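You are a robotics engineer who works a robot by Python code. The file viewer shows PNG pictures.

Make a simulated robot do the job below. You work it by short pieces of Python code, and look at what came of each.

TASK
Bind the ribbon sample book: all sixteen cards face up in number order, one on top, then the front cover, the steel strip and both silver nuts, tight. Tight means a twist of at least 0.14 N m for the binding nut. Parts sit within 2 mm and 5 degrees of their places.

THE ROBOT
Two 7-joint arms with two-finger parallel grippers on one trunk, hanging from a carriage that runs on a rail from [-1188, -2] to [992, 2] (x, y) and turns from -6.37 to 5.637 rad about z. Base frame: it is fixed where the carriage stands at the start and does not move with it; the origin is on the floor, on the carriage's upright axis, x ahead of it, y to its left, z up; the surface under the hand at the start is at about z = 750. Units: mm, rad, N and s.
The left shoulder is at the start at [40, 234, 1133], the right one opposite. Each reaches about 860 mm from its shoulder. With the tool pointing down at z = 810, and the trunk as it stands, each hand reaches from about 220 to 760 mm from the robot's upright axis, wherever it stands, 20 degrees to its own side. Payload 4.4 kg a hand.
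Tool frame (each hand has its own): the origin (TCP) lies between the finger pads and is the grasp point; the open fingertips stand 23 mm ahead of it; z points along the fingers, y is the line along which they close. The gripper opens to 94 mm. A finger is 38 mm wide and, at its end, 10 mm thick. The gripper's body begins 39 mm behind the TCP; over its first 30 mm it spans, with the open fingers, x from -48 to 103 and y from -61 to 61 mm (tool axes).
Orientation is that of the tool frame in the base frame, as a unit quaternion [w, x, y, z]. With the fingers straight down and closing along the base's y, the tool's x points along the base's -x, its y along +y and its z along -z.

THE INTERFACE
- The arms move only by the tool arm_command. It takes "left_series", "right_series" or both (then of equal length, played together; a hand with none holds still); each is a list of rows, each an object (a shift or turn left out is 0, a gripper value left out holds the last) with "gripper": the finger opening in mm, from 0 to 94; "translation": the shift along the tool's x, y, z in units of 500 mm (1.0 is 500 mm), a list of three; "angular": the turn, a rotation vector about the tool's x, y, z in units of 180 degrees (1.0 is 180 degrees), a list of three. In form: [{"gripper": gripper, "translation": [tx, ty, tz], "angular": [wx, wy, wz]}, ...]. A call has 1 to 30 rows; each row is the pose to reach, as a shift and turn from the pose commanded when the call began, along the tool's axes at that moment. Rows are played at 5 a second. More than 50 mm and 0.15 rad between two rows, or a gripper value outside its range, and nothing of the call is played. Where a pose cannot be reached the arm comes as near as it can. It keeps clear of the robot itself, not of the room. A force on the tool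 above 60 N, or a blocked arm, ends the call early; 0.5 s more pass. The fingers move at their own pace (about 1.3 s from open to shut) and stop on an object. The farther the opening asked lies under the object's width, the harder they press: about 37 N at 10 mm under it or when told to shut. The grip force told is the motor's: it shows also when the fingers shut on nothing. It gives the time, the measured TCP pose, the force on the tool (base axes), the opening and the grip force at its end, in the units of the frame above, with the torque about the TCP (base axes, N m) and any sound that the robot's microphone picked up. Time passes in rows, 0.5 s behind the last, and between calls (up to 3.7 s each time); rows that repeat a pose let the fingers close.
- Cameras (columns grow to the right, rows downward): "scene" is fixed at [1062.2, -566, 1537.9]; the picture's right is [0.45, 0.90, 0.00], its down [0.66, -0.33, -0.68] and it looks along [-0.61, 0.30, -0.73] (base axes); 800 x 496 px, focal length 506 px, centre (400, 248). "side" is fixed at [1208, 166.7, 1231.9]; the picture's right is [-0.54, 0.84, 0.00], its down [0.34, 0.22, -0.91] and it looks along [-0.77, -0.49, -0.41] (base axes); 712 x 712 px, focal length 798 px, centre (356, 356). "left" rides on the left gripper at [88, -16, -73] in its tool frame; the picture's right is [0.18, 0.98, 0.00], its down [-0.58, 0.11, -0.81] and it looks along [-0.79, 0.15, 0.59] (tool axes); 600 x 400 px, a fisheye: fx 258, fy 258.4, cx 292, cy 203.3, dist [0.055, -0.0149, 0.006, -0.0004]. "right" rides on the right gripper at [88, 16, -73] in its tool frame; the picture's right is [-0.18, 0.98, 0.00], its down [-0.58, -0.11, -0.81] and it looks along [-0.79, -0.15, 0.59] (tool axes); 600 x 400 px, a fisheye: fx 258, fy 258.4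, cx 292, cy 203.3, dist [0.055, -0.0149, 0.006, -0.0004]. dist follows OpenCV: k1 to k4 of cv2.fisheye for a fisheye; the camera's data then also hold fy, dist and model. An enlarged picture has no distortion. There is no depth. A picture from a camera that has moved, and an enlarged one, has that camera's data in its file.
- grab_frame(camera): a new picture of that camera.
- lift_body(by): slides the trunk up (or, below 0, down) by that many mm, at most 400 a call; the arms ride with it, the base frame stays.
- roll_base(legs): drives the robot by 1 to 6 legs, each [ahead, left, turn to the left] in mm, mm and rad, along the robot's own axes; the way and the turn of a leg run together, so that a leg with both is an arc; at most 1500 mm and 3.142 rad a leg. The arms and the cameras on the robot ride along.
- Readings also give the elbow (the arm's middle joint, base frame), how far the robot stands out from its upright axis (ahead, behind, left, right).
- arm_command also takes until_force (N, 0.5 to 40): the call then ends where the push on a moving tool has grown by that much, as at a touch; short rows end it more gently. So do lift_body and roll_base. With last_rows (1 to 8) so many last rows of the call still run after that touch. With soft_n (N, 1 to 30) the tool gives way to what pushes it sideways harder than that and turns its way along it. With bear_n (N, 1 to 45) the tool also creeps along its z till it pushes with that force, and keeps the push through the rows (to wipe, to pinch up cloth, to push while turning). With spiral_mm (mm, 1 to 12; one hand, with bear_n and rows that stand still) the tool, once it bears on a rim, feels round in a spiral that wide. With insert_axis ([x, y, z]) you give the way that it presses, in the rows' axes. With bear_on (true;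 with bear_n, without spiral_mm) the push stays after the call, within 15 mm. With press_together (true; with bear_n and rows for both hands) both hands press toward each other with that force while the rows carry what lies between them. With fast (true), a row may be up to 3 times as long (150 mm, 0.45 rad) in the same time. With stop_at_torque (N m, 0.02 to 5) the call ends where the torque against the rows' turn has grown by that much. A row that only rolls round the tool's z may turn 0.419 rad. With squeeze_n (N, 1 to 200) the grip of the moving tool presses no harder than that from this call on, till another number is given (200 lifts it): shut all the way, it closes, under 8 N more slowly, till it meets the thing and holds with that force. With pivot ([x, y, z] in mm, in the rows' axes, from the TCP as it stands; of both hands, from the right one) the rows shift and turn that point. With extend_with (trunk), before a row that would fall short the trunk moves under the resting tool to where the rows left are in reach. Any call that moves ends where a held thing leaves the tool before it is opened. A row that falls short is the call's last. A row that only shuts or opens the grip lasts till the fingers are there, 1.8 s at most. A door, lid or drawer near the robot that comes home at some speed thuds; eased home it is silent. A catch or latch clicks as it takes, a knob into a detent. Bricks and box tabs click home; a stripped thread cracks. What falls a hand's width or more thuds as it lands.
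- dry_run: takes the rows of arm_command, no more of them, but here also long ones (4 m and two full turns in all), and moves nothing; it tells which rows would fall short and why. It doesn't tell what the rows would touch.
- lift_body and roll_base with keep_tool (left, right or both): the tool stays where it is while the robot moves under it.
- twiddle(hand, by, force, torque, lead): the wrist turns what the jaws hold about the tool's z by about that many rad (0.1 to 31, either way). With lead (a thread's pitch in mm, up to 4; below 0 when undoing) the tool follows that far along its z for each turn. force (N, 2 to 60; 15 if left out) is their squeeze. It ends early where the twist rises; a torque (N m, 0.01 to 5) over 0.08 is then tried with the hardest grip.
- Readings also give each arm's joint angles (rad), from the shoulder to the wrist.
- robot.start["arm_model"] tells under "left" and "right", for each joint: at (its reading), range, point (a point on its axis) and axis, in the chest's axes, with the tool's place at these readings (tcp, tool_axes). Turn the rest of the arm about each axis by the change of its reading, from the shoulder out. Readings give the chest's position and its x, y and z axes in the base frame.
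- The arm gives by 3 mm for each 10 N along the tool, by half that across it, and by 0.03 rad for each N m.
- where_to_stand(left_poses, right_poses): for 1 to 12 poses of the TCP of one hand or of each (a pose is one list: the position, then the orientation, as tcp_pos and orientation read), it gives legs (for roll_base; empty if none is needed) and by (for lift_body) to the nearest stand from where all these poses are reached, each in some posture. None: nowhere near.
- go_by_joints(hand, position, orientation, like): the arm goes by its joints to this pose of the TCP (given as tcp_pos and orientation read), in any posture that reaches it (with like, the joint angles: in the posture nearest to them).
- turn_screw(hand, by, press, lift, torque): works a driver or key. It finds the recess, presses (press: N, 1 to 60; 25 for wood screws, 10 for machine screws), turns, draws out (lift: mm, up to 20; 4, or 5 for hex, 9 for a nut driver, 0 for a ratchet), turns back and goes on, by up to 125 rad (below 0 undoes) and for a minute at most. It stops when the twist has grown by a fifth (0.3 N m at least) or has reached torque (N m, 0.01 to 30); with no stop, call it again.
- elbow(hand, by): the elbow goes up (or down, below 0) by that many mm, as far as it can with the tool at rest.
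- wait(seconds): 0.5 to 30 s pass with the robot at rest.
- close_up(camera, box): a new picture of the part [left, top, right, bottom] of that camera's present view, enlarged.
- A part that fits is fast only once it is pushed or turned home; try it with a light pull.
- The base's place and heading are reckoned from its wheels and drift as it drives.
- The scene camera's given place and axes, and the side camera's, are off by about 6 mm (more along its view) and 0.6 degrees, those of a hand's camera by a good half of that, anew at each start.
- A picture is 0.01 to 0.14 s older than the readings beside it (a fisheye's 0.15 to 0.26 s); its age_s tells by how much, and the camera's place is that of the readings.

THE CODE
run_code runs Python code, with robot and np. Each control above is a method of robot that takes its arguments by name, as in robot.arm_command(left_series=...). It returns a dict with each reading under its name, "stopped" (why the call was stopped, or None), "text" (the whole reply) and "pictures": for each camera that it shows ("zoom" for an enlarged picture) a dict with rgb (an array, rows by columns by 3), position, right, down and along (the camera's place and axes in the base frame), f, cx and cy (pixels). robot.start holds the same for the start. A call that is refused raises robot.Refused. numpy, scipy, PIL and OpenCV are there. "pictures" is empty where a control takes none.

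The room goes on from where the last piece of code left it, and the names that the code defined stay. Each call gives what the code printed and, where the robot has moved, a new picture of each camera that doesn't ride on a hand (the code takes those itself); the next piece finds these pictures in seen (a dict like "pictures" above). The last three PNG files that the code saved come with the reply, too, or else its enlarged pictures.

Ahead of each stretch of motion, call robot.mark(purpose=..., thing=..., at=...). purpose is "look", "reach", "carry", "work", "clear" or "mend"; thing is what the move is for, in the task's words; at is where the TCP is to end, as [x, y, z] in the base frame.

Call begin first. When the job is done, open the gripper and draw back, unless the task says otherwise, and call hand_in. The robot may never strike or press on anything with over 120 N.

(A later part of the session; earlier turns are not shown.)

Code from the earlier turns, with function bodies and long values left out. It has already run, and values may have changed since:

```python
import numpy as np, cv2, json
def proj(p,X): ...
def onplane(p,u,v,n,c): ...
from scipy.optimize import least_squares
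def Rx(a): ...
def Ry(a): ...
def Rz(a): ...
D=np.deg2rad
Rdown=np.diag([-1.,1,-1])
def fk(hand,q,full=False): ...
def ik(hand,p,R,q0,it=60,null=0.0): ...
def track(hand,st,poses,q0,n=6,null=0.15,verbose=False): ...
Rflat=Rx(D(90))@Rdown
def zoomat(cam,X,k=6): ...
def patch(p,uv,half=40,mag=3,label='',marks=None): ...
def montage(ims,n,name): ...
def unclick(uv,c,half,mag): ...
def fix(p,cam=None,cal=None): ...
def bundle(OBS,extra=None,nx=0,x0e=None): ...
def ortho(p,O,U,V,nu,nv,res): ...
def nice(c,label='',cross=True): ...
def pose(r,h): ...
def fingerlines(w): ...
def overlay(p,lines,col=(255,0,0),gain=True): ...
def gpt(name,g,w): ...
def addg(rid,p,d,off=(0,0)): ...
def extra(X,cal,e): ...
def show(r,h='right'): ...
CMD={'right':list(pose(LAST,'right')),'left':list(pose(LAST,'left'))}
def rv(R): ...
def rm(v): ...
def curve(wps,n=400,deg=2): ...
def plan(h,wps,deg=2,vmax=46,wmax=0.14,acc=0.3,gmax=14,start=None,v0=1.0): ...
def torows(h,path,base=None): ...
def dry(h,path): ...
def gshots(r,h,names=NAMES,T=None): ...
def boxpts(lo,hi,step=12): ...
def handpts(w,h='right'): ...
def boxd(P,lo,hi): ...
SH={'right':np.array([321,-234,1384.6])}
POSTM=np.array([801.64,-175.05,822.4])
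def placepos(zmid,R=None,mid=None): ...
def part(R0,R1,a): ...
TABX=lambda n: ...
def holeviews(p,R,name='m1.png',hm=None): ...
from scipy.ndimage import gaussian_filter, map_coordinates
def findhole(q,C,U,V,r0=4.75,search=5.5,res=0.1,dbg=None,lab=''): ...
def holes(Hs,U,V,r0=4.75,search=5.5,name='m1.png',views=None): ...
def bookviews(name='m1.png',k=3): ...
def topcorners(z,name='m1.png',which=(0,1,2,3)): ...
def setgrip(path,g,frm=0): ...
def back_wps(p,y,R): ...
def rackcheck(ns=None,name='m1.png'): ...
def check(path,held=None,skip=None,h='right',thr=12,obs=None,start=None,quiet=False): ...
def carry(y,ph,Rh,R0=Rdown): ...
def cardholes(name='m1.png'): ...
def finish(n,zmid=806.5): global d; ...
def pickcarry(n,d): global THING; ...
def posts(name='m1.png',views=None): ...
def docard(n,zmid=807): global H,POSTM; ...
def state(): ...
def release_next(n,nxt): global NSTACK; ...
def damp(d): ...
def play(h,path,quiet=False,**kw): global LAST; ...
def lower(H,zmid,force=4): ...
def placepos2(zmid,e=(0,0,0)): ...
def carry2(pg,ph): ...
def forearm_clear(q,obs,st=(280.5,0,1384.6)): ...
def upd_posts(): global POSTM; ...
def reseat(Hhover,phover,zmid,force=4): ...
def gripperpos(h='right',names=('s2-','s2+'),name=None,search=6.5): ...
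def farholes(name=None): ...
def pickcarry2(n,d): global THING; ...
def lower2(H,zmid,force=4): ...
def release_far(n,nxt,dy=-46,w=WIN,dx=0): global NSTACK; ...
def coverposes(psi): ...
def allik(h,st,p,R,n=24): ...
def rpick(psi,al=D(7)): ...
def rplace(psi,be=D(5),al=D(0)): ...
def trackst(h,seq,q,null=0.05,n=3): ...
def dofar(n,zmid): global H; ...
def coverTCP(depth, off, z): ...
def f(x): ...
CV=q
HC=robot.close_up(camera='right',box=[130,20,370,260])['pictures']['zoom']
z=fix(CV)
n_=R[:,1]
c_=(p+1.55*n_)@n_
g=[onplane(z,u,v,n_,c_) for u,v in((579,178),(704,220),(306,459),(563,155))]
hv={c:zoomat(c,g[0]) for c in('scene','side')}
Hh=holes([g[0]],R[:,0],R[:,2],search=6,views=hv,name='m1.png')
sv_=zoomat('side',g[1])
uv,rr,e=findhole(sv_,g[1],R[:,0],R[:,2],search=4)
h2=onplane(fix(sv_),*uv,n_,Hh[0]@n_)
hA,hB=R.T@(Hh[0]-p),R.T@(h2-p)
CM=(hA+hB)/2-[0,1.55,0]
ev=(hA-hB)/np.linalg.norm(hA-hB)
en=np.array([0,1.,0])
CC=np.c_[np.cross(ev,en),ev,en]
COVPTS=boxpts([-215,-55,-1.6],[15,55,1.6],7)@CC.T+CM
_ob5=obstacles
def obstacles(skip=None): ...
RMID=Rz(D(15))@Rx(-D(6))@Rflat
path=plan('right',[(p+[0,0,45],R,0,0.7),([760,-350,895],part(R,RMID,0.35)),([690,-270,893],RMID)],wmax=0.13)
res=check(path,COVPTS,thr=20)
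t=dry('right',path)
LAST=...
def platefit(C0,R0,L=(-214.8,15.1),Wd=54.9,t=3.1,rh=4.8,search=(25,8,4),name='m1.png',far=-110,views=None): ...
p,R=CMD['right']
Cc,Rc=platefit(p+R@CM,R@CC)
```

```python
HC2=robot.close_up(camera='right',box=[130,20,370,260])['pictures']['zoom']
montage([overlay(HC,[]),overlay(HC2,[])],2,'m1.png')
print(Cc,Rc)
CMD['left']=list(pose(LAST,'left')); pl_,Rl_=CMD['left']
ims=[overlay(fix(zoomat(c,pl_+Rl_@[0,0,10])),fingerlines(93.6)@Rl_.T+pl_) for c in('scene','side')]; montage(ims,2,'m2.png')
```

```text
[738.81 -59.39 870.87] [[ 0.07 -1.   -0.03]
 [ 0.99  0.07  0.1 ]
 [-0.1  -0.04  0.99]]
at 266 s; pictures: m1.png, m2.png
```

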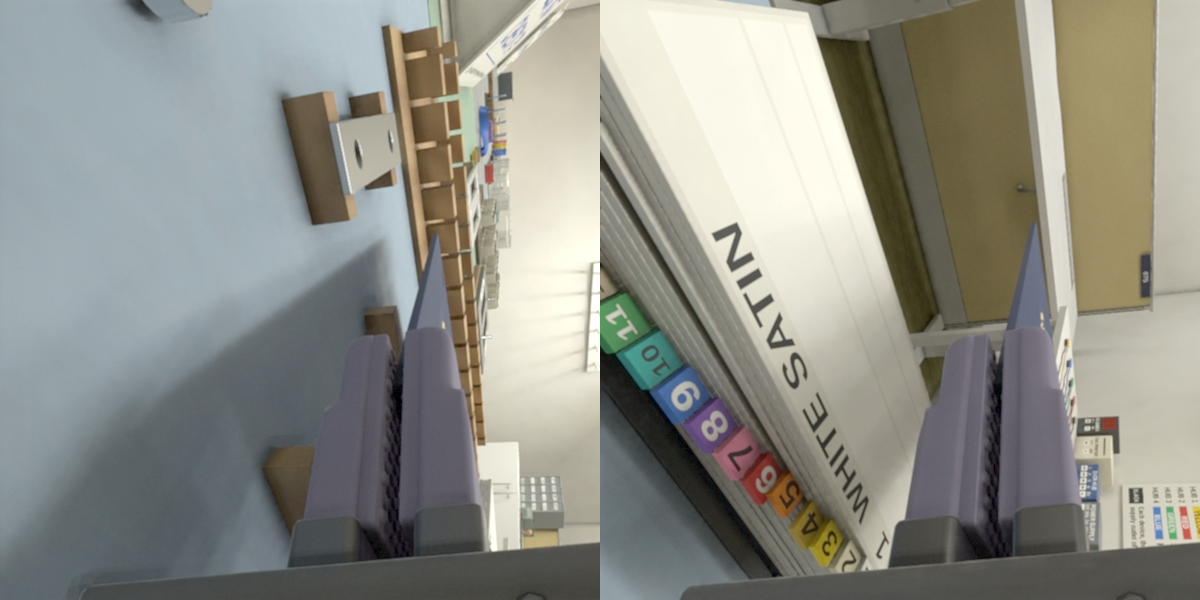

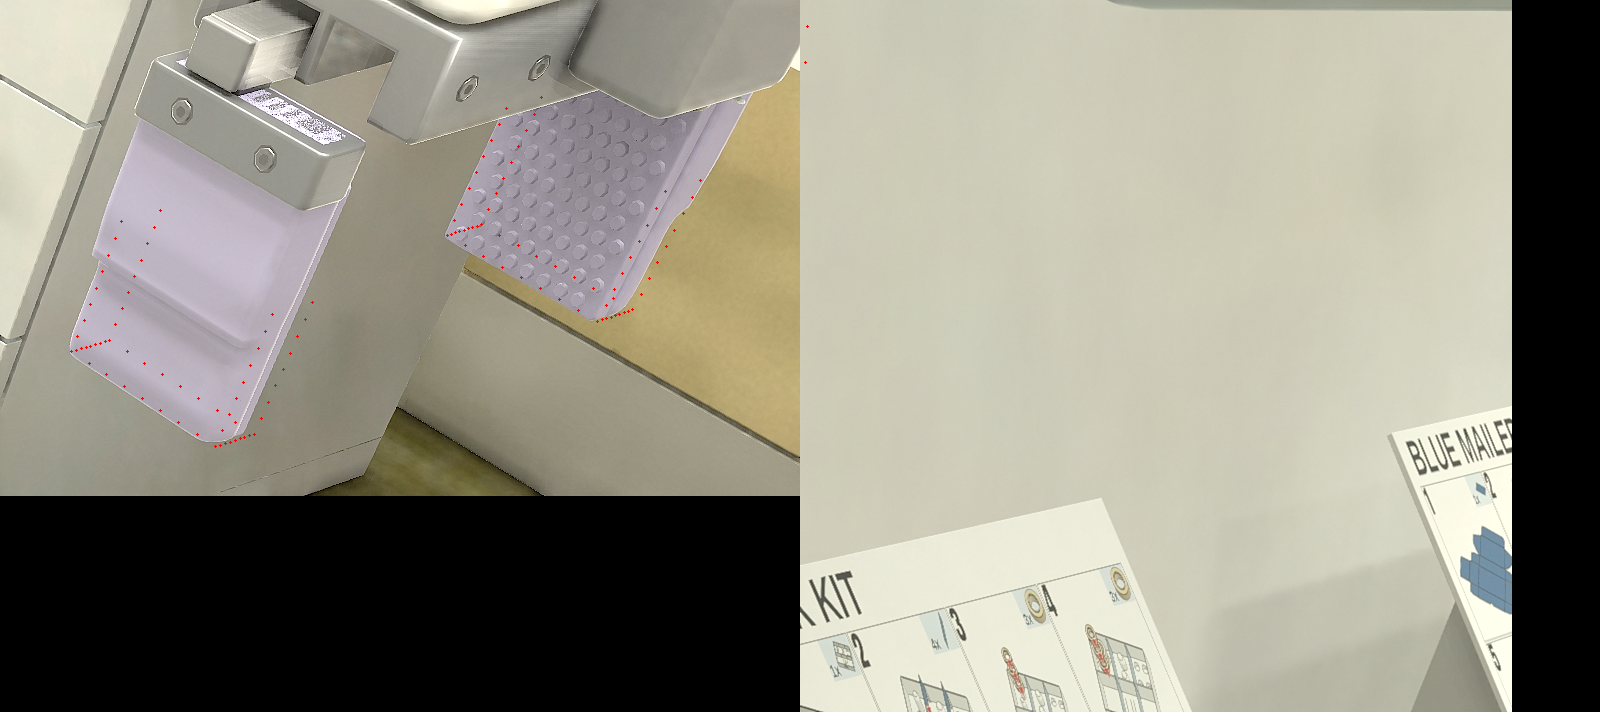

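```python
p,R=CMD['right']; CM=R.T@(Cc-p); CC=R.T@Rc; print(CM,CC)
COVPTS=boxpts([-215,-55,-1.6],[15,55,1.6],7)@CC.T+CM
print(upd_posts())
BC=D(5.5); RC2=Ry(BC)@CC.T
ph=np.r_[POSTM[:2],832]-RC2@CM; print(ph)
path=plan('right',[([620,-190,895],part(R,RC2,0.6)),(ph+[0,0,32],RC2),(ph,RC2,0,0.5)],wmax=0.11,vmax=35,acc=0.25)
res=check(path,COVPTS,thr=20)
pl=ph-[0,0,22.5]; check([(pl,RC2,0),(pl+[-45,0,2],RC2,16)],None,thr=20,start=(ph,RC2,0))
t=dry('right',path+[(pl,RC2,0),(pl+[-45,0,2],RC2,16)]); print(t)
if not any(v[0]<4 for v in res.values()) and 'every row' in t:
    robot.mark(purpose='carry',thing='front cover',at=ph.tolist())
    r=play('right',path)
    p,R=CMD['right']; Cc,Rc=platefit(p+R@CM,R@CC)
    print('off',Cc-POSTM,'rot vs wanted mrad',rv(Rc@Ry(BC).T)*1000)
```

```text
[-104.18   -0.4   194.34] [[-0.32  0.95  0.01]
 [-0.   -0.01  1.  ]
 [ 0.95  0.32  0.  ]]
  hole [ 801.64 -208.01  822.43] gap 0.13 [2.04 0.06 1.92 0.02]
  hole [ 801.64 -144.11  822.38] gap 0.12 [1.95 0.16 1.92 0.02]
  posts [ 801.64 -176.06  822.41] spacing 63.90 yaw mrad 0.1
True
[ 585.34 -138.8   853.26]
  rows 18 reach 487..613 {('held', 'post1'): (7.9, 17), ('held', 'post2'): (7.9, 17)}
  rows 2 reach 538..542 {('fing', 'stack'): (5.3, 1), ('wrist', 'pegs'): (6.1, 0), ('body', 'pegs'): (8.0, 1)}
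every row is in reach
t 270.0 stop None | tcp [586.0, -139.9, 853.3] [0.384, 0.441, 0.591, 0.556] F [1.4, -0.4, -0.7] T [0.02, 0.09, -0.01] w 2.3 36.9 elbow [176.8, -202.7, 1073.9] q [-0.674, -0.08, -0.033, 1.663, 2.45, -0.564, -1.047] chest [346.8, -0.3, 1383.6]
   >> ["right joints allow a turn about the tool's z of: [4.363, -0.524]"]
   rows 18 meas-cmd [ 0.66 -1.1   0.04] [ 1.49 -0.83  1.63]
  fit shift [ 0.79 -2.57  0.82] rot mrad [ 5.96 -0.52  1.01] n 166 med res 0.81
off [ 0.79 -2.57 10.42] rot vs wanted mrad [ 5.96 -0.52  1.01]
at 270 s; pictures: scene, side, m1.png
```

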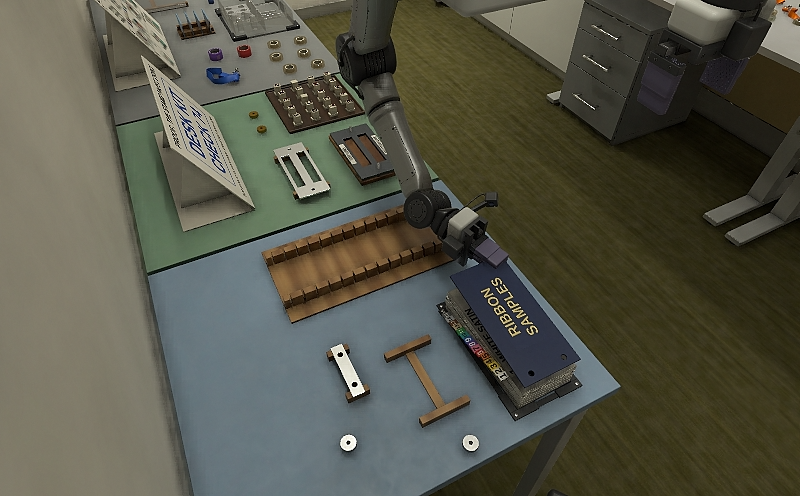

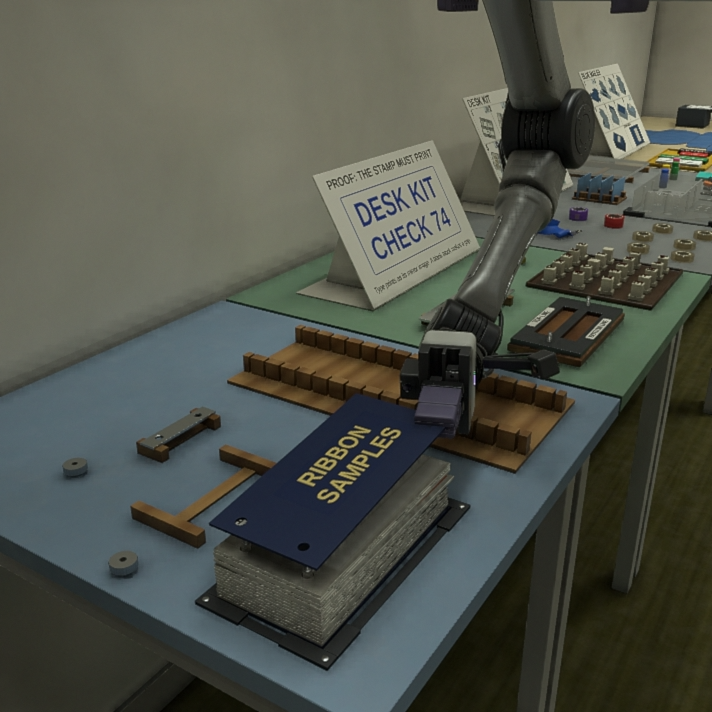

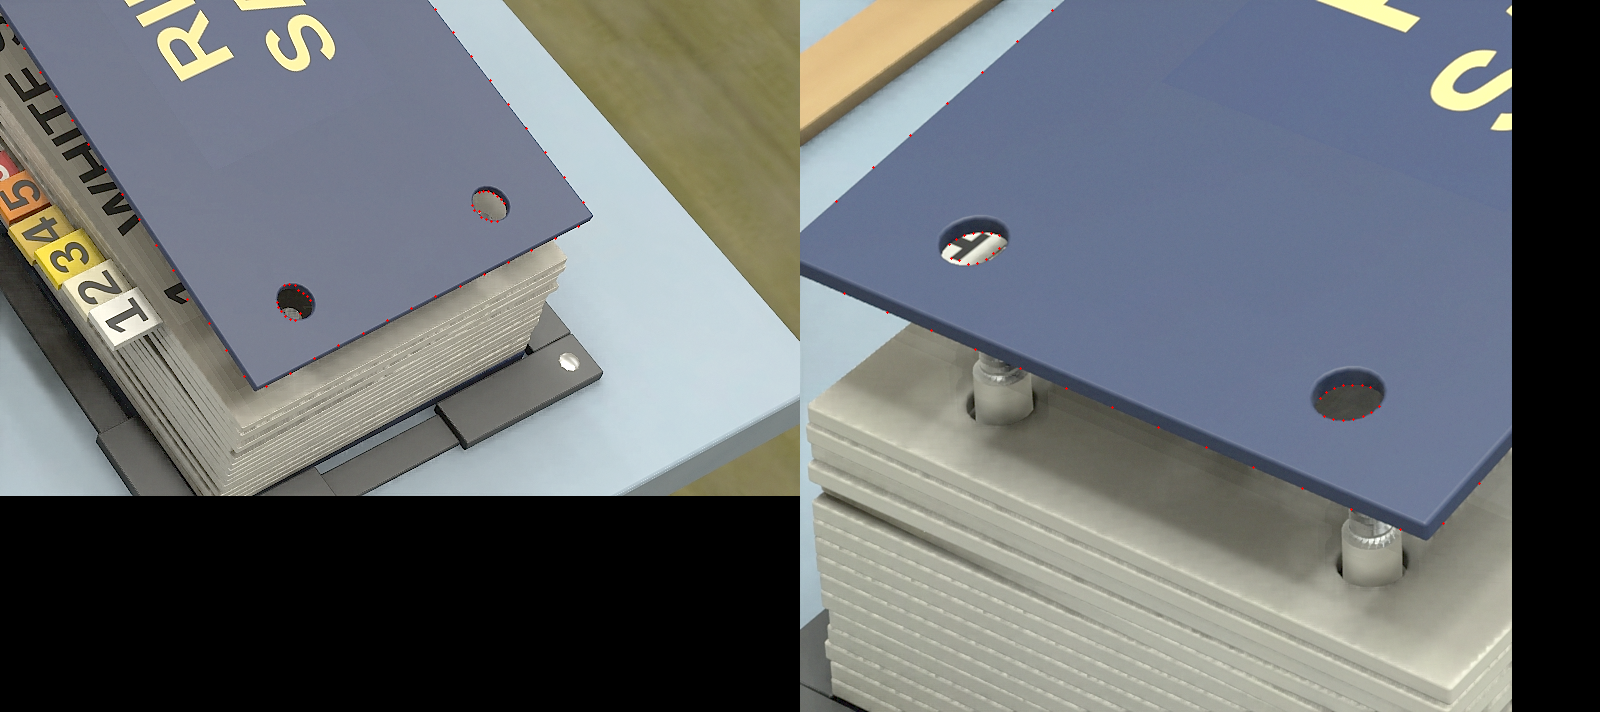

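```python
p,R=CMD['right']; off=Cc[:2]-POSTM[:2]
pe=p+np.r_[POSTM[:2]+np.clip(0.25*off,-0.4,0.4),809.8]-Cc
path=plan('right',[(np.r_[pe[:2],p[2]-1],R,0),(np.r_[pe[:2],p[2]-7],R,0),(pe,R,0)],vmax=5,acc=0.6)
robot.mark(purpose='carry',thing='front cover',at=pe.tolist()); print(pe)
p_h=p.copy(); r=play('right',path,until_force=3.5)
p,R=CMD['right']; C2,R2_=platefit(Cc+p-p_h,Rc,search=(14,6,4)); print('off',C2-POSTM,C2[2],rv(R2_@Ry(BC).T)*1000)
```

```text
[ 584.75 -136.63  830.23]
t 272.0 stop stopped in row 7 (right hand): the force on the tool changed by as much as was asked; the commanded pose now lies on the row's line, as far along as the tool got | tcp [584.6, -137.5, 834.3] [0.382, 0.442, 0.592, 0.555] F [-0.7, 0.0, -0.3] T [0.0, 0.07, -0.04] w 2.3 36.9 elbow [185.3, -194.0, 1067.5] q [-0.642, -0.096, -0.019, 1.578, 2.471, -0.613, -1.087] chest [346.8, -0.3, 1382.8]
   >> ["right joints allow a turn about the tool's z of: [4.363, -0.349]", "stopped in row 7 (right hand): the force on the tool changed by as much as was asked; the commanded pose now lies on the row's line, as far along as the tool got"]
  fit shift [ 0.13  0.2  -1.62] rot mrad [28.03  2.41 -0.39] n 165 med res 1.14
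off [  0.32  -0.2  -10.15] 812.2464675252254 [33.99  1.87  0.61]
at 272 s; pictures: scene, side, m1.png
```

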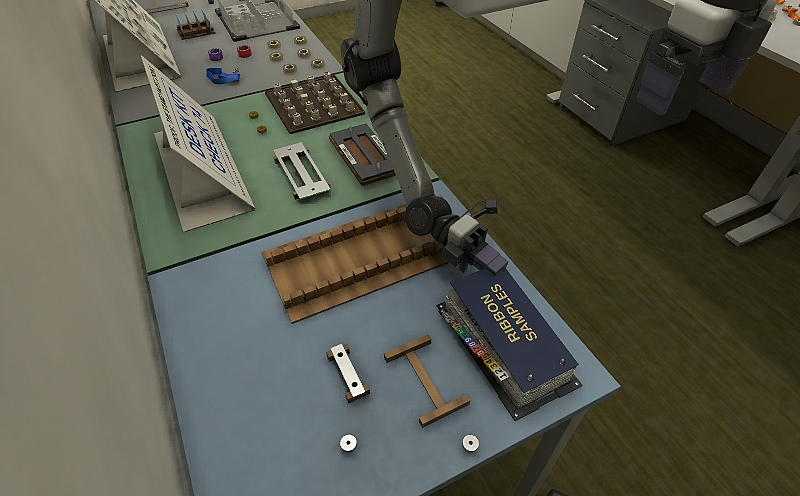

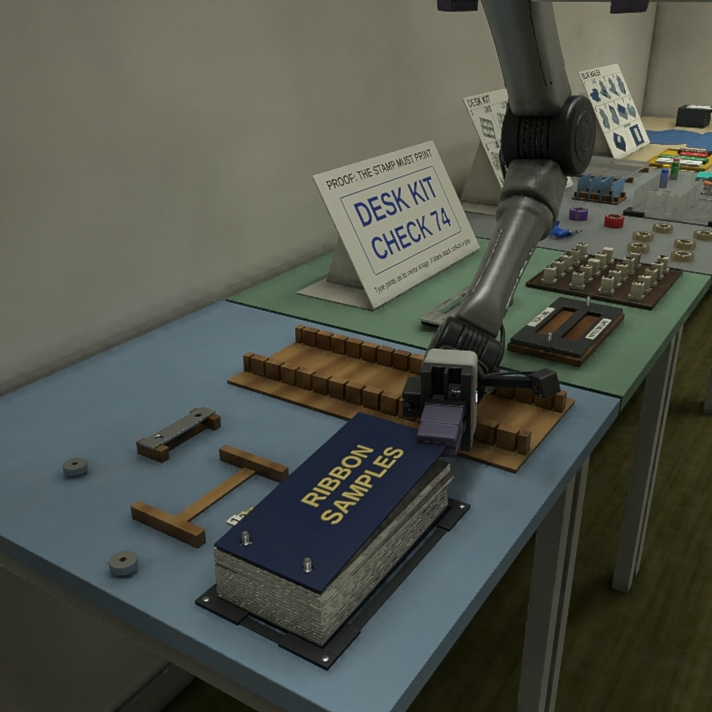

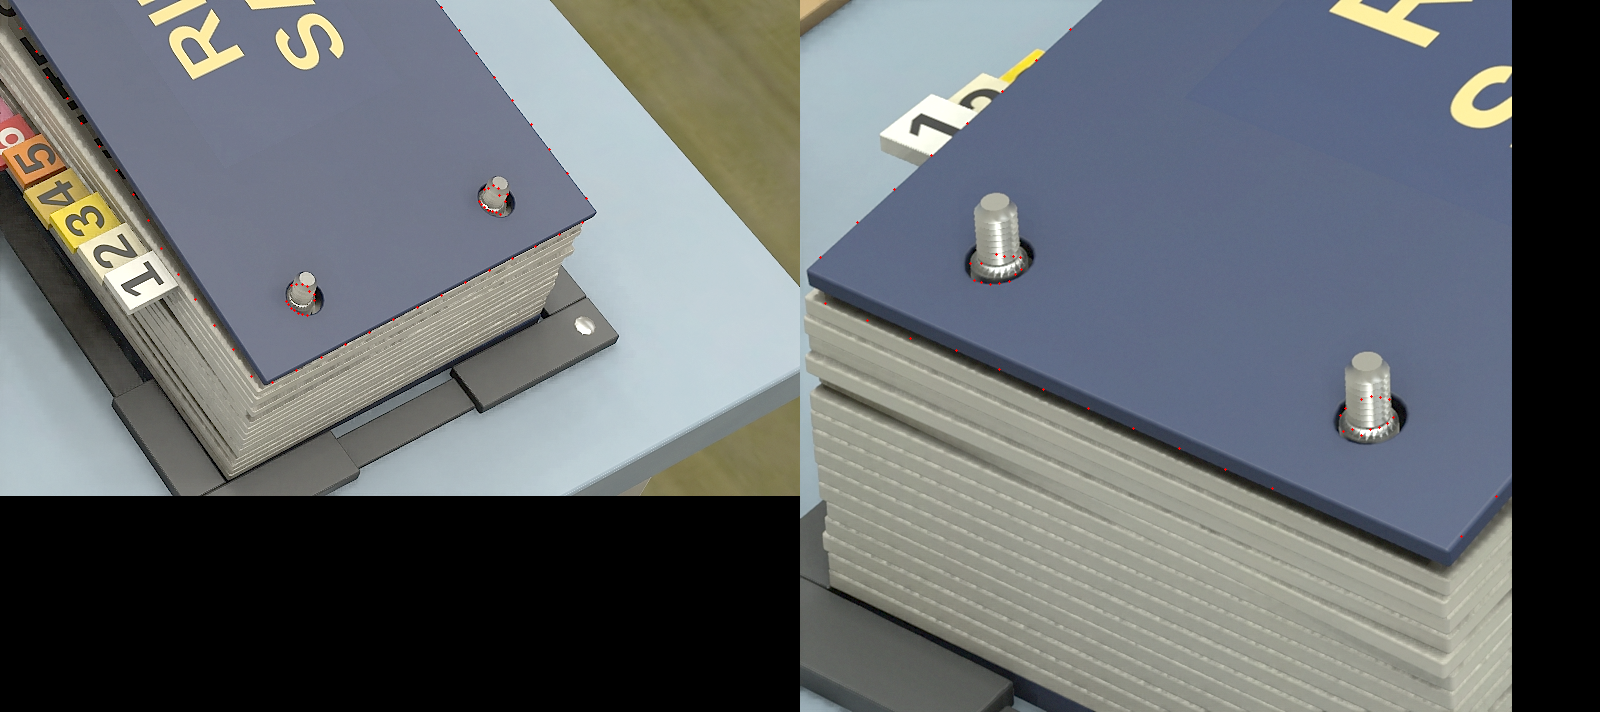

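```python
p,R=CMD['right']; print(p)
pe=p+[-0.65,0.0,-3.6]
path=[(np.r_[pe[:2],p[2]+0.2],R,0.),(np.r_[pe[:2],p[2]-1.5],R,0.),(pe,R,0.)]
robot.mark(purpose='carry',thing='front cover',at=pe.tolist())
r=play('right',path,until_force=3.5)
C3,R3_=platefit(C2+[-0.6,0,-2.3],Ry(BC),search=(14,6,4)); print('off',C3-POSTM,C3[2],rv(R3_@Ry(BC).T)*1000)
```

```text
[ 584.75 -136.63  834.3 ]
t 273.0 stop None | tcp [583.6, -137.3, 829.8] [0.384, 0.441, 0.591, 0.556] F [0.6, -1.1, -0.5] T [-0.01, -0.05, -0.1] w 2.3 37.3 elbow [188.6, -193.7, 1066.2] q [-0.635, -0.101, -0.012, 1.559, 2.473, -0.628, -1.096] chest [346.8, -0.5, 1382.9]
   >> ["right joints allow a turn about the tool's z of: [4.363, -0.349]"]
   rows 3 meas-cmd [-0.5  -0.67 -0.9 ] [ 1.49 -0.83  1.63]
  fit shift [ 0.49  0.73 -0.44] rot mrad [12.71 -3.42  2.22] n 160 med res 0.80
off [  0.21   0.54 -12.89] 809.5053582260325 [12.71 -3.42  2.22]
at 273 s; pictures: scene, side, m1.png
```

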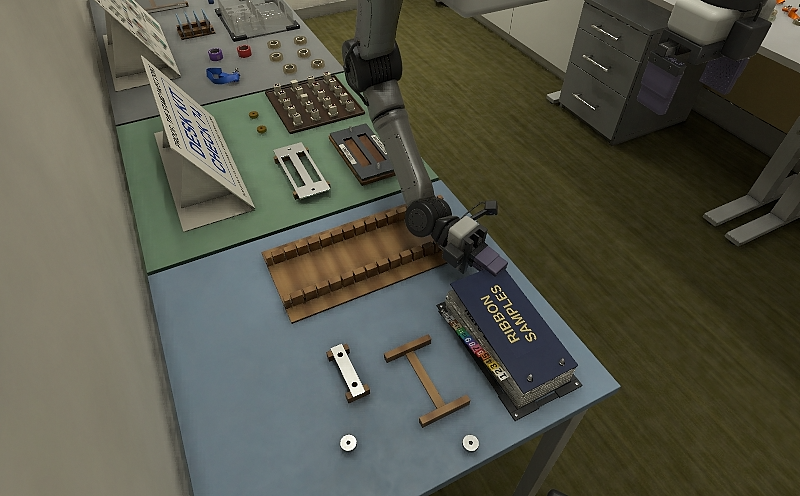

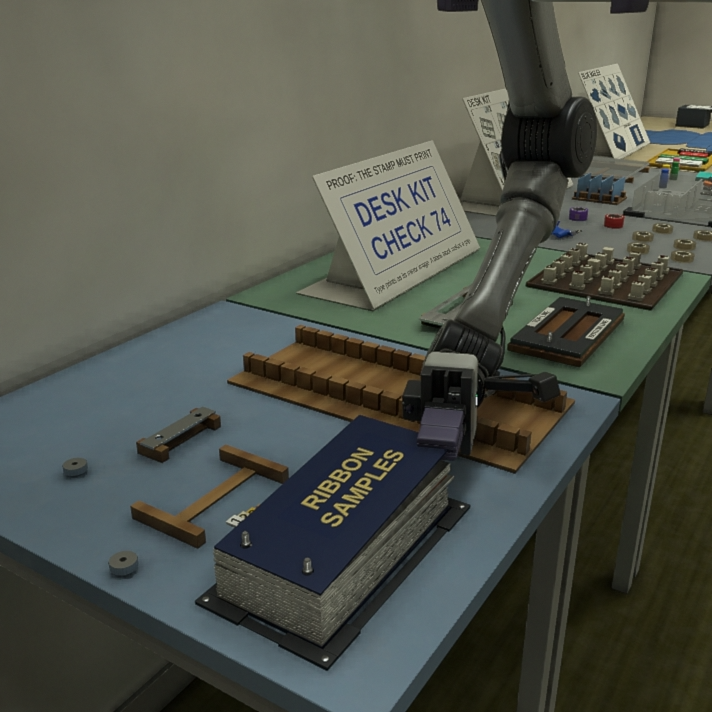

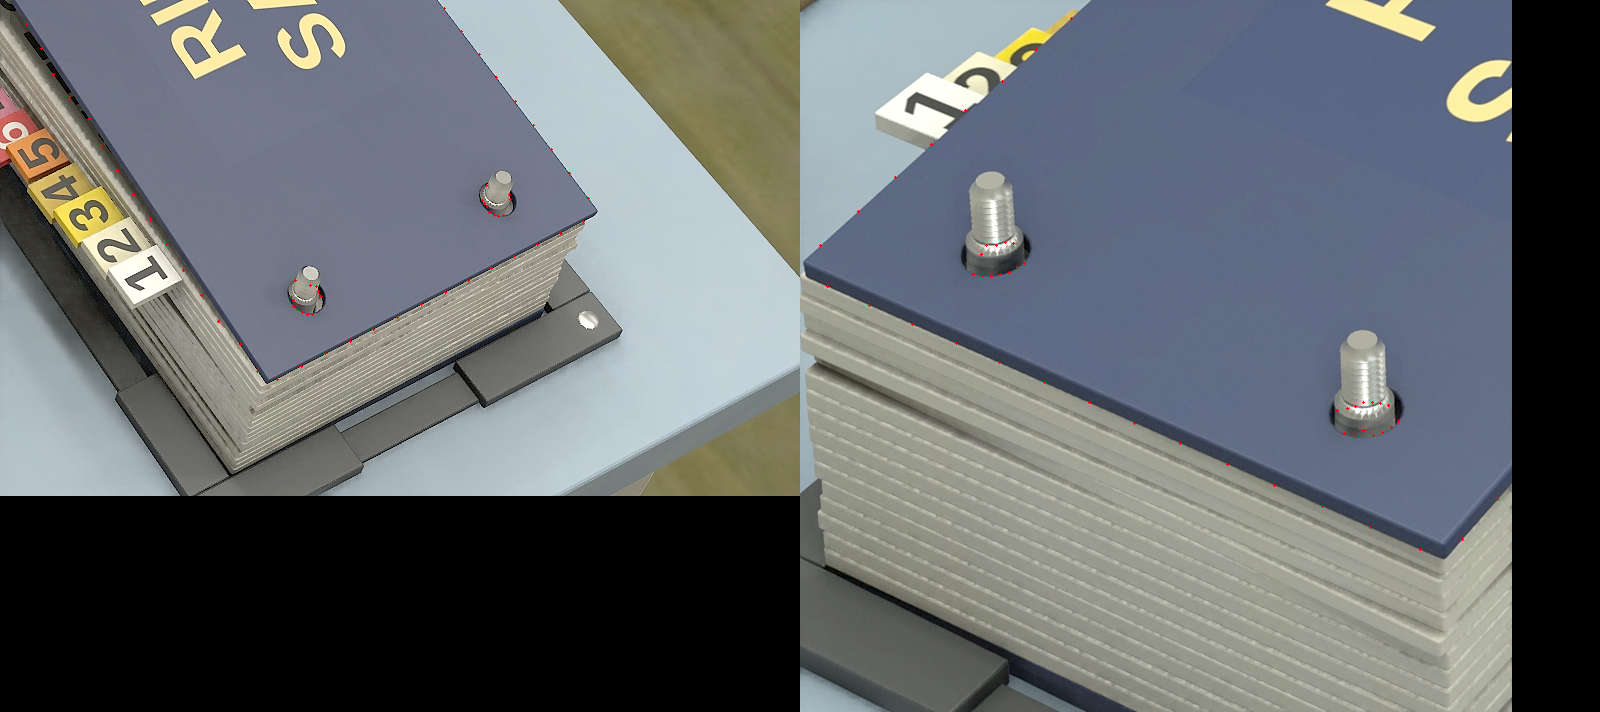

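```python
NSTACK=17; p,R=CMD['right']; STB=(346.8,0,1383)
SC=np.array([632.04,-454.79,768.0]); WS=40.
def simjoints(path,q,st=STB):
    o=track('right',st,[(p,R) for p,R,g in path],q,n=1,null=0.03); Q=np.array([q]+[x[0] for x in o])
    print('   err %.3f marg %.2f maxstep'%(max(x[1] for x in o),min(x[2] for x in o)),np.abs(np.diff(Q,axis=0)).max(0),'end',Q[-1],'elbow zmin %.0f ymin %.0f'%(min(x[3][2] for x in o),min(x[3][1] for x in o)))
cands={}
out=p+[-46,0,1.5]; pa=SC*[1,1,0]+[0,0,812]
for nm,Rm,pm_ in(('direct',part(R,Rdown,0.5),[590,-290,930]),('viaY',Rz(D(-20))@Rx(D(50))@Rdown,[590,-270,930]),('viaY2',Rz(D(-35))@Rx(D(65))@Rdown,[600,-250,920])):
    b=plan('right',[(p+[-28,0,0.5],R,14,0.9),(out+[-6,0,0],R,14,0.8),(out+[0,-20,55],R,14),(pm_,Rm,14),(pa+[0,10,70],Rdown,14),(pa,Rdown,14,0.6)],start=(p,R,14.),v0=0.9)
    k=next(i for i,x in enumerate(b) if x[0][2]>p[2]+50); b=setgrip(b,WS,k); cands[nm]=b
    print(nm); NSTACK=16; check(b,thr=8,start=(p,R,14.)); NSTACK=17; simjoints(b,np.array(LAST['right_joint angles'])); print(dry('right',b))
```

```text
direct
  rows 20 reach 390..541 {('fing', 'stack'): (5.6, 0), ('wrist', 'pegs'): (6.1, 0)}
   err 0.267 marg 0.00 maxstep [0.67 0.33 0.73 0.16 0.23 0.25 0.19] end [ 1.1   1.   -2.57  1.5   2.86  0.12 -0.82] elbow zmin 1069 ymin -593
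right hand would fall short: row 14, 15, 16, 17, 18, 19, 20 (row 14: joint 3, 5 at its end (1 is at the shoulder); short by 17.0 mm and 0.105 rad; another posture of the arm reaches the last pose; with extend_with the robot looks for a place from which the rows are in reach)
viaY
  rows 20 reach 414..541 {('fing', 'stack'): (5.6, 0), ('wrist', 'pegs'): (6.1, 0)}
   err 0.270 marg 0.00 maxstep [0.6  0.24 0.63 0.15 0.34 0.12 0.29] end [ 1.1   1.   -2.57  1.5   2.86  0.12 -0.82] elbow zmin 1070 ymin -588
every row is in reach
viaY2
  rows 20 reach 433..541 {('fing', 'stack'): (5.6, 0), ('wrist', 'pegs'): (6.1, 0)}
   err 0.000 marg 0.25 maxstep [0.25 0.2  0.29 0.16 0.26 0.13 0.32] end [ 0.12  1.13 -1.    1.64  0.9  -0.85  0.59] elbow zmin 1070 ymin -589
right hand would fall short: row 14, 15, 16, 17, 18, 19, 20 (row 14: joint 3, 5 at its end (1 is at the shoulder); short by 9.0 mm and 0.07 rad; another posture of the arm reaches the last pose; with extend_with the robot looks for a place from which the rows are in reach)
at 273 s; pictures: scene, side
```

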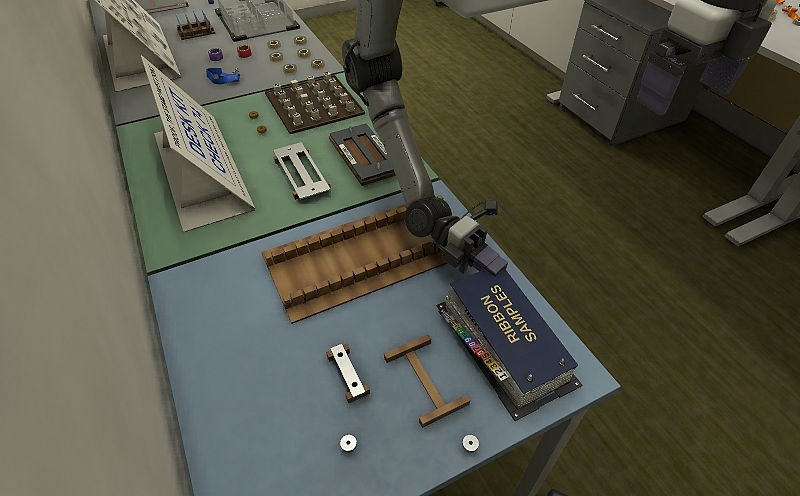

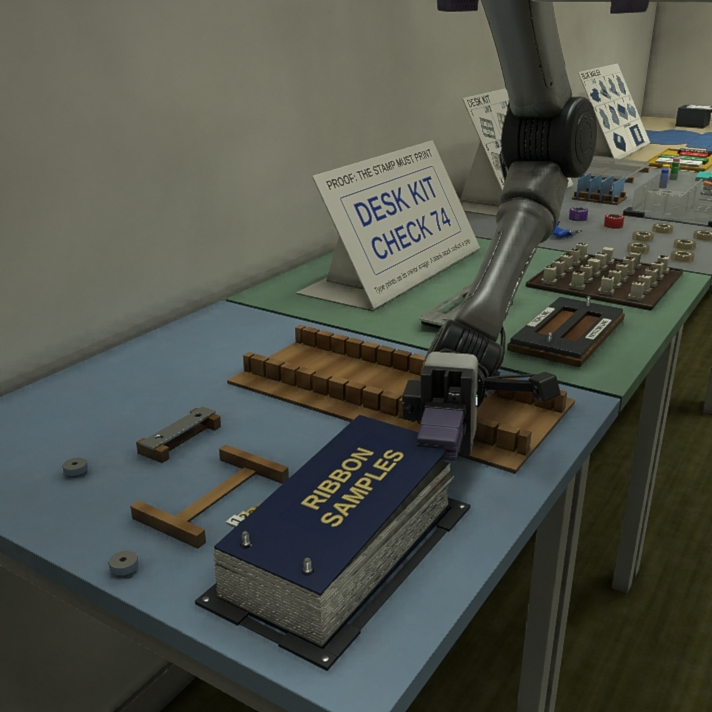

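```python
q_now=np.array(LAST['right_joint angles']); Cst=np.array(LAST['chest axes']).T; cpos=np.array(LAST['chest position'])
def toC(p,R): return Cst.T@(np.array(p,float)-cpos),Cst.T@R
def fromq(q):
    p_,R_=fk('right',q); U,_,Vt=np.linalg.svd(Cst@R_); return Cst@p_+cpos,U@Vt
qL,e1=ik('right',*toC(out+[-4,-10,60],R),q_now); qG,e2=ik('right',*toC(pa+[0,10,80],Rdown),np.array([-0.2,0.55,-0.2,1.7,0.5,-1.3,0.3])); print(qL,qG,e1,e2)
mids=[fromq(qL*(1-a)+qG*a) for a in(0.25,0.5,0.75)]; print([m[0] for m in mids])
b=plan('right',[(p+[-28,0,0.5],R,14,0.9),(out+[-6,0,0],R,14,0.8),(out+[-4,-10,60],R,14)]+[(m[0],m[1],14) for m in mids]+[(pa+[0,10,80],Rdown,14),(pa+[0,0,30],Rdown,14),(pa,Rdown,14,0.6)],start=(p,R,14.),v0=0.9)
k=next(i for i,x in enumerate(b) if x[0][2]>p[2]+50); b=setgrip(b,WS,k)
res=check(b,thr=8,start=(p,R,14.)); simjoints(b,q_now); t=dry('right',b); print(t)
```

```text
[-0.84 -0.07 -0.04  1.83  2.46 -0.57 -1.05] [-0.36  0.78 -0.02  1.89  0.72 -1.43  0.23] 9.125629553256866e-07 1.1493736503526743e-05
[array([ 552.67, -152.4 ,  899.26]), array([ 558.9 , -195.38,  876.23]), array([ 581.83, -298.5 ,  856.77])]
  rows 23 reach 455..541 {('fing', 'stack'): (2.4, 0), ('wrist', 'pegs'): (6.1, 0)}
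   err 0.000 marg 0.24 maxstep [0.08 0.1  0.05 0.15 0.12 0.08 0.14] end [-0.18  0.97 -0.5   1.64  0.82 -1.04  0.39] elbow zmin 1069 ymin -562
every row is in reach
at 273 s; pictures: scene, side
```

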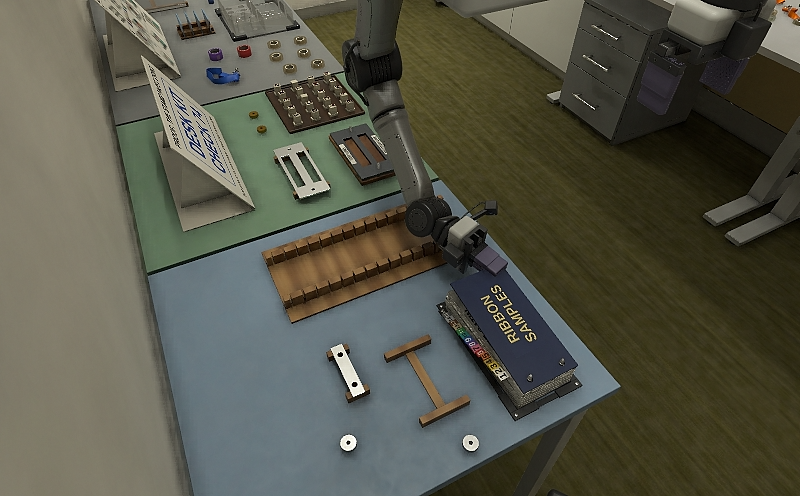

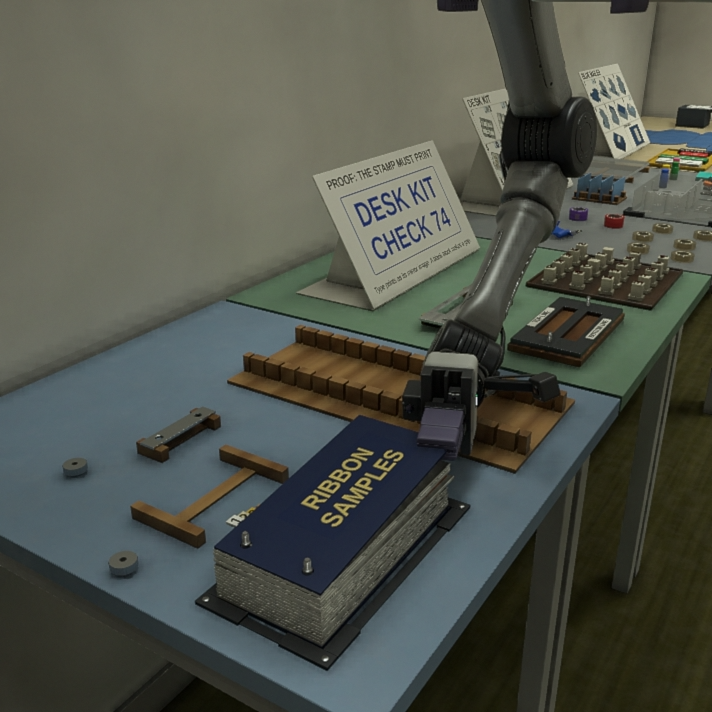

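```python
p,R=CMD['right']
print(p, len(b), b[0][0], b[-1][0], b[-1][2])
robot.mark(purpose='clear',thing='front cover',at=[float(x) for x in (p+np.array([-46,0,0]))])
r=play('right',[(p,R,14.)])
robot.mark(purpose='reach',thing='steel strip',at=[float(x) for x in b[-1][0]])
r=play('right',b)
print(r['text'])
```

```text
[ 584.1  -136.63  830.7 ] 23 [ 576.21 -136.63  830.85] [ 632.04 -454.79  812.  ] 40.0
t 273.8 stop None | tcp [583.5, -136.3, 829.2] [0.385, 0.441, 0.591, 0.555] F [0.7, -0.2, -0.1] T [-0.03, -0.02, 0.03] w 14.4 0.0 elbow [191.0, -189.9, 1064.1] q [-0.634, -0.105, -0.01, 1.559, 2.473, -0.63, -1.1] chest [346.8, -0.3, 1382.9]
   >> ["right joints allow a turn about the tool's z of: [4.363, -0.349]"]
   rows 1 meas-cmd [-0.6   0.33 -1.5 ] [-0.58 -1.13 -0.25]
t 278.9 stop None | tcp [633.7, -457.6, 812.1] [-0.001, -0.002, 1.0, 0.0] F [0.2, 0.2, 0.2] T [0.01, 0.01, -0.02] w 40.5 0.1 elbow [401.9, -555.4, 1185.4] q [-0.007, 1.073, -0.785, 1.623, 0.88, -0.927, 0.487] chest [346.9, -0.4, 1383.4]
   >> ["right joints allow a turn about the tool's z of: [4.014, -3.665]"]
   rows 23 meas-cmd [ 1.66 -2.81  0.1 ] [0. 2. 4.]
clock: 278.9
left_tcp_pos: [726.2, -18.0, 1245.7]
left_orientation: [0.0, 0.005, 1.0, 0.001]
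left_wrist_force: [-0.4, -0.6, 0.0]
left_wrist_torque: [-0.02, 0.0, -0.01]
left_gripper_width: 93.6
left_gripper_force: 0.0
left_joint angles: [1.239, 0.206, -1.162, 2.04, 1.412, -2.011, 1.731]
left_elbow: [746.7, 278.9, 1273.7]
right_tcp_pos: [633.7, -457.6, 812.1]
right_orientation: [-0.001, -0.002, 1.0, 0.0]
right_wrist_force: [0.2, 0.2, 0.2]
right_wrist_torque: [0.01, 0.01, -0.02]
right_gripper_width: 40.5
right_gripper_force: 0.1
right_joint angles: [-0.007, 1.073, -0.785, 1.623, 0.88, -0.927, 0.487]
right_elbow: [401.9, -555.4, 1185.4]
right joints allow a turn about the tool's z of: [4.014, -3.665]
trunk travel left (down, up): [-520.0, 250.0]
robot x, y, heading: [343.1, 1.1, -0.011]
stands out: [466.0, 94.0, 357.0, 631.0]
chest position: [346.9, -0.4, 1383.4]
chest axes: [[1.0, -0.009, 0.0001], [0.009, 1.0, 0.0], [-0.0001, 0.0, 1.0]]
at 279 s; pictures: scene, side
```

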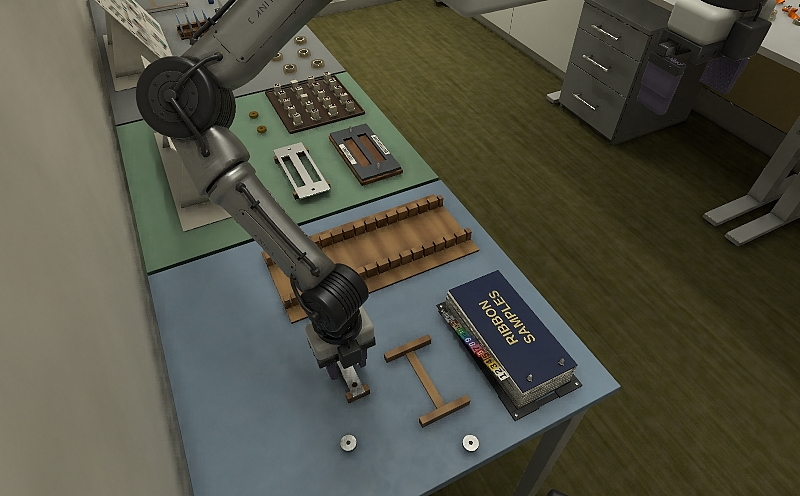

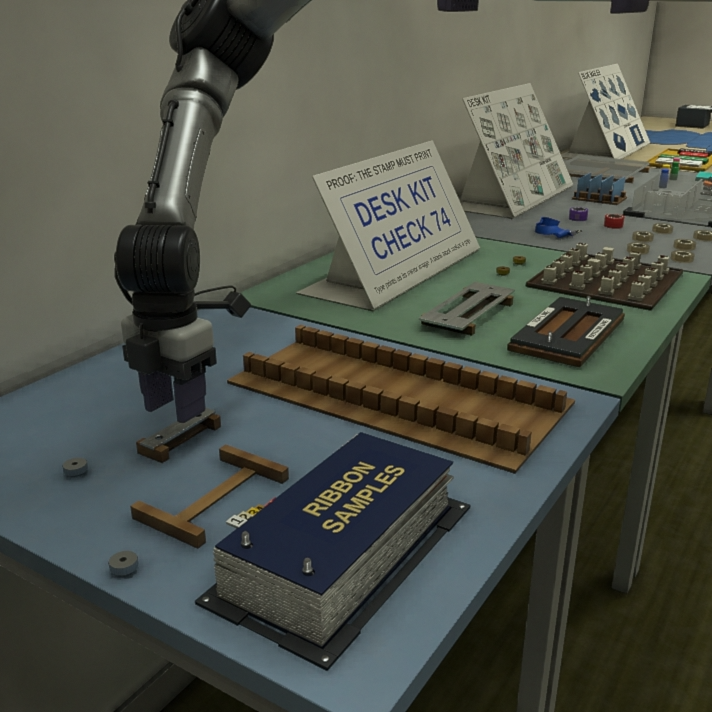

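```python
import inspect
g=gripperpos(); print(g)
from PIL import Image
r=robot.grab_frame(camera='right'); Image.fromarray(r['pictures']['right']['rgb']).resize((1200,800)).save('rh.png')
z1=zoomat('side',np.array([632,-455,785.]),5); z2=zoomat('scene',np.array([632,-455,775.]),6)
Image.fromarray(z1['rgb']).save('z1.png'); Image.fromarray(z2['rgb']).save('z2.png')
```

```text
hole [ 658.86 -497.13  856.44] gap 4.12 [2.16 0.18 2.36 0.21]
  hole [ 658.86 -418.    860.59] gap 0.04 [2.23 0.15 2.23 0.1 ]
  hand true-cmd [ 0.25 -2.77 -1.88] each [ 0.25 -3.09 -3.96  0.26 -2.46  0.2 ]
None
at 279 s; pictures: rh.png, z1.png, z2.png
```

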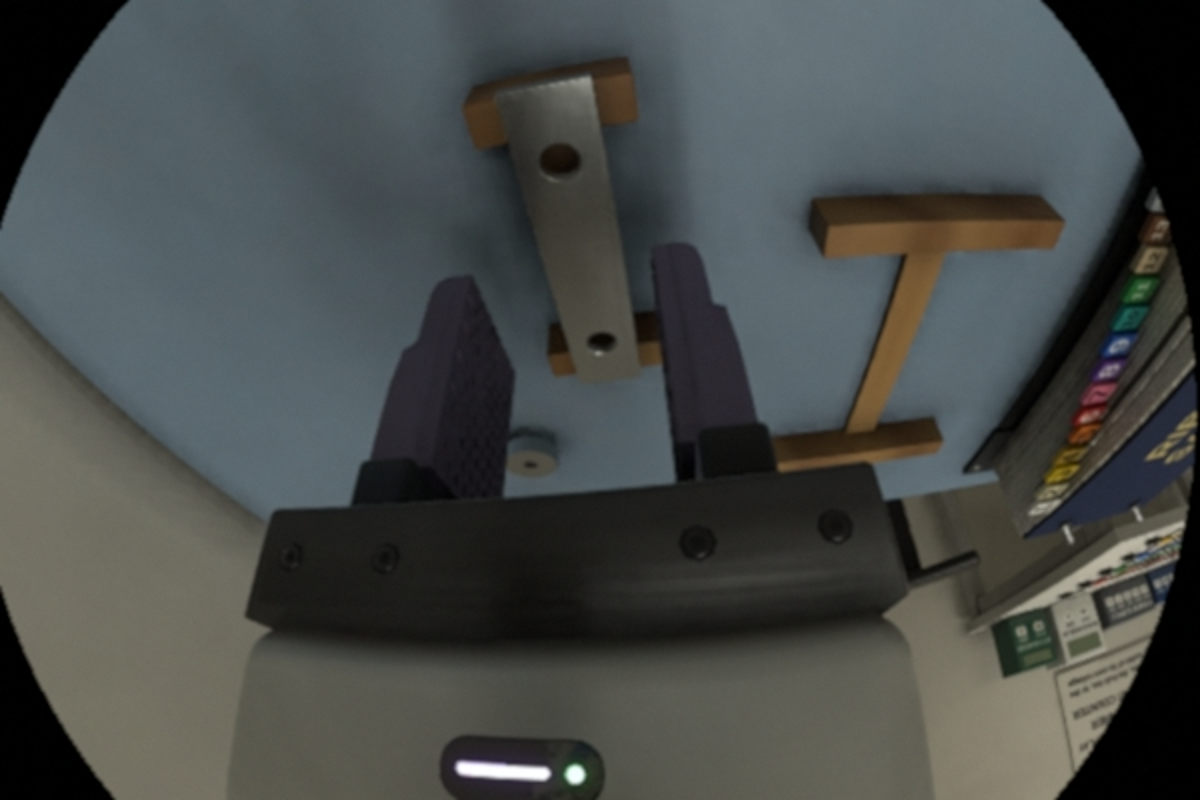

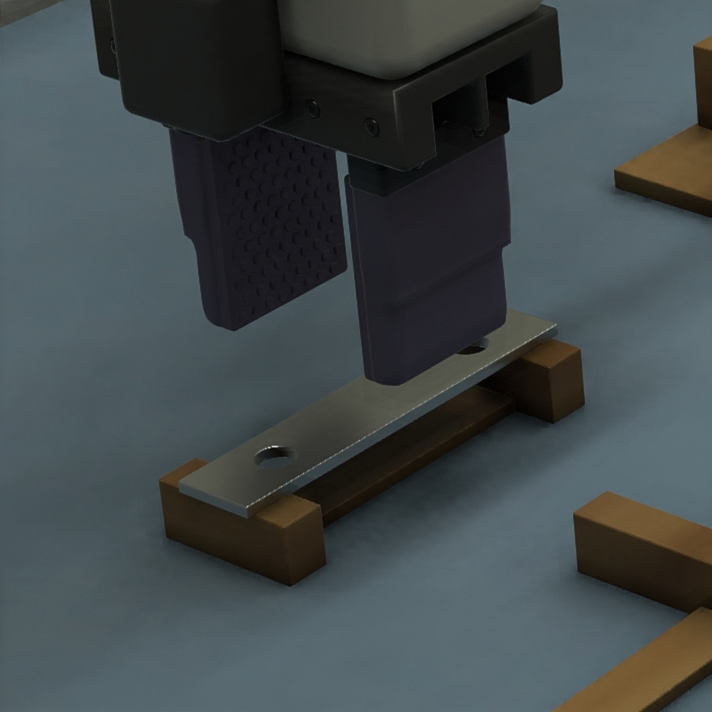

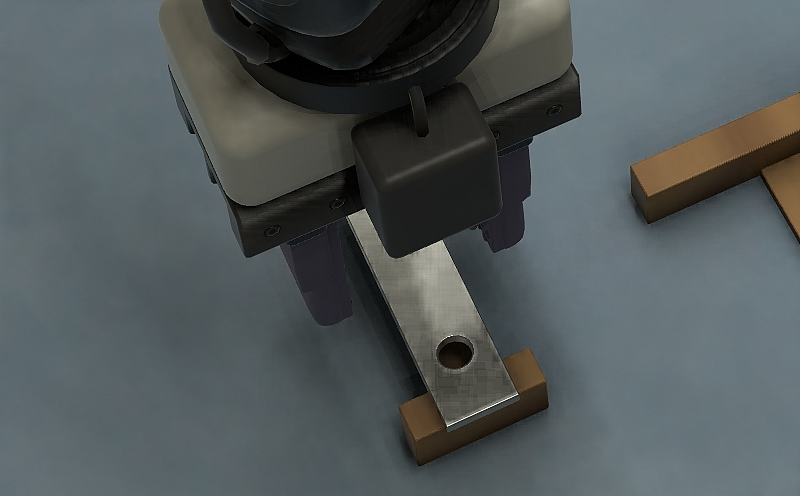

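```python
tgt=np.array([631.6,-454.79+1.6,787.7])
a=plan('right',[(np.array([631.7,-453.3,800]),Rdown,36.,0.5),(tgt,Rdown,32.,0.3)])
print([ (np.round(p,1).tolist(),round(g,1)) for p,R,g in a])
robot.mark(purpose='reach',thing='steel strip',at=[float(x) for x in tgt])
r=play('right',a)
g=gripperpos(); print(g)
z1=zoomat('side',np.array([632,-455,775.]),6); Image.fromarray(z1['rgb']).save('z1.png')
r2=robot.grab_frame(camera='right'); Image.fromarray(r2['pictures']['right']['rgb']).resize((1200,800)).save('rh.png')
```

```text
[([631.9, -454.2, 806.3], np.float64(38.1)), ([631.7, -453.3, 793.5], np.float64(33.9)), ([631.6, -453.2, 787.7], np.float64(32.0))]
t 279.9 stop None | tcp [631.8, -454.4, 787.6] [-0.001, -0.002, 1.0, 0.0] F [1.2, -0.1, 0.0] T [-0.03, -0.03, 0.02] w 32.2 0.1 elbow [404.9, -540.2, 1170.5] q [0.002, 1.018, -0.799, 1.546, 0.862, -0.901, 0.457] chest [346.9, -0.4, 1383.4]
   >> ["right joints allow a turn about the tool's z of: [4.014, -3.84]"]
   rows 3 meas-cmd [ 0.2  -1.21 -0.1 ] [0. 2. 4.]
  hole [ 658.5  -495.01  833.44] gap 4.60 [2.16 0.15 2.56 0.23]
  hole [ 657.36 -415.75  836.36] gap 0.07 [2.   0.19 2.22 0.08]
  hand true-cmd [-0.24 -2.19 -1.19] each [ 0.34 -2.58 -2.65 -0.81 -1.8   0.27]
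None
at 280 s; pictures: scene, side, z1.png, rh.png
```

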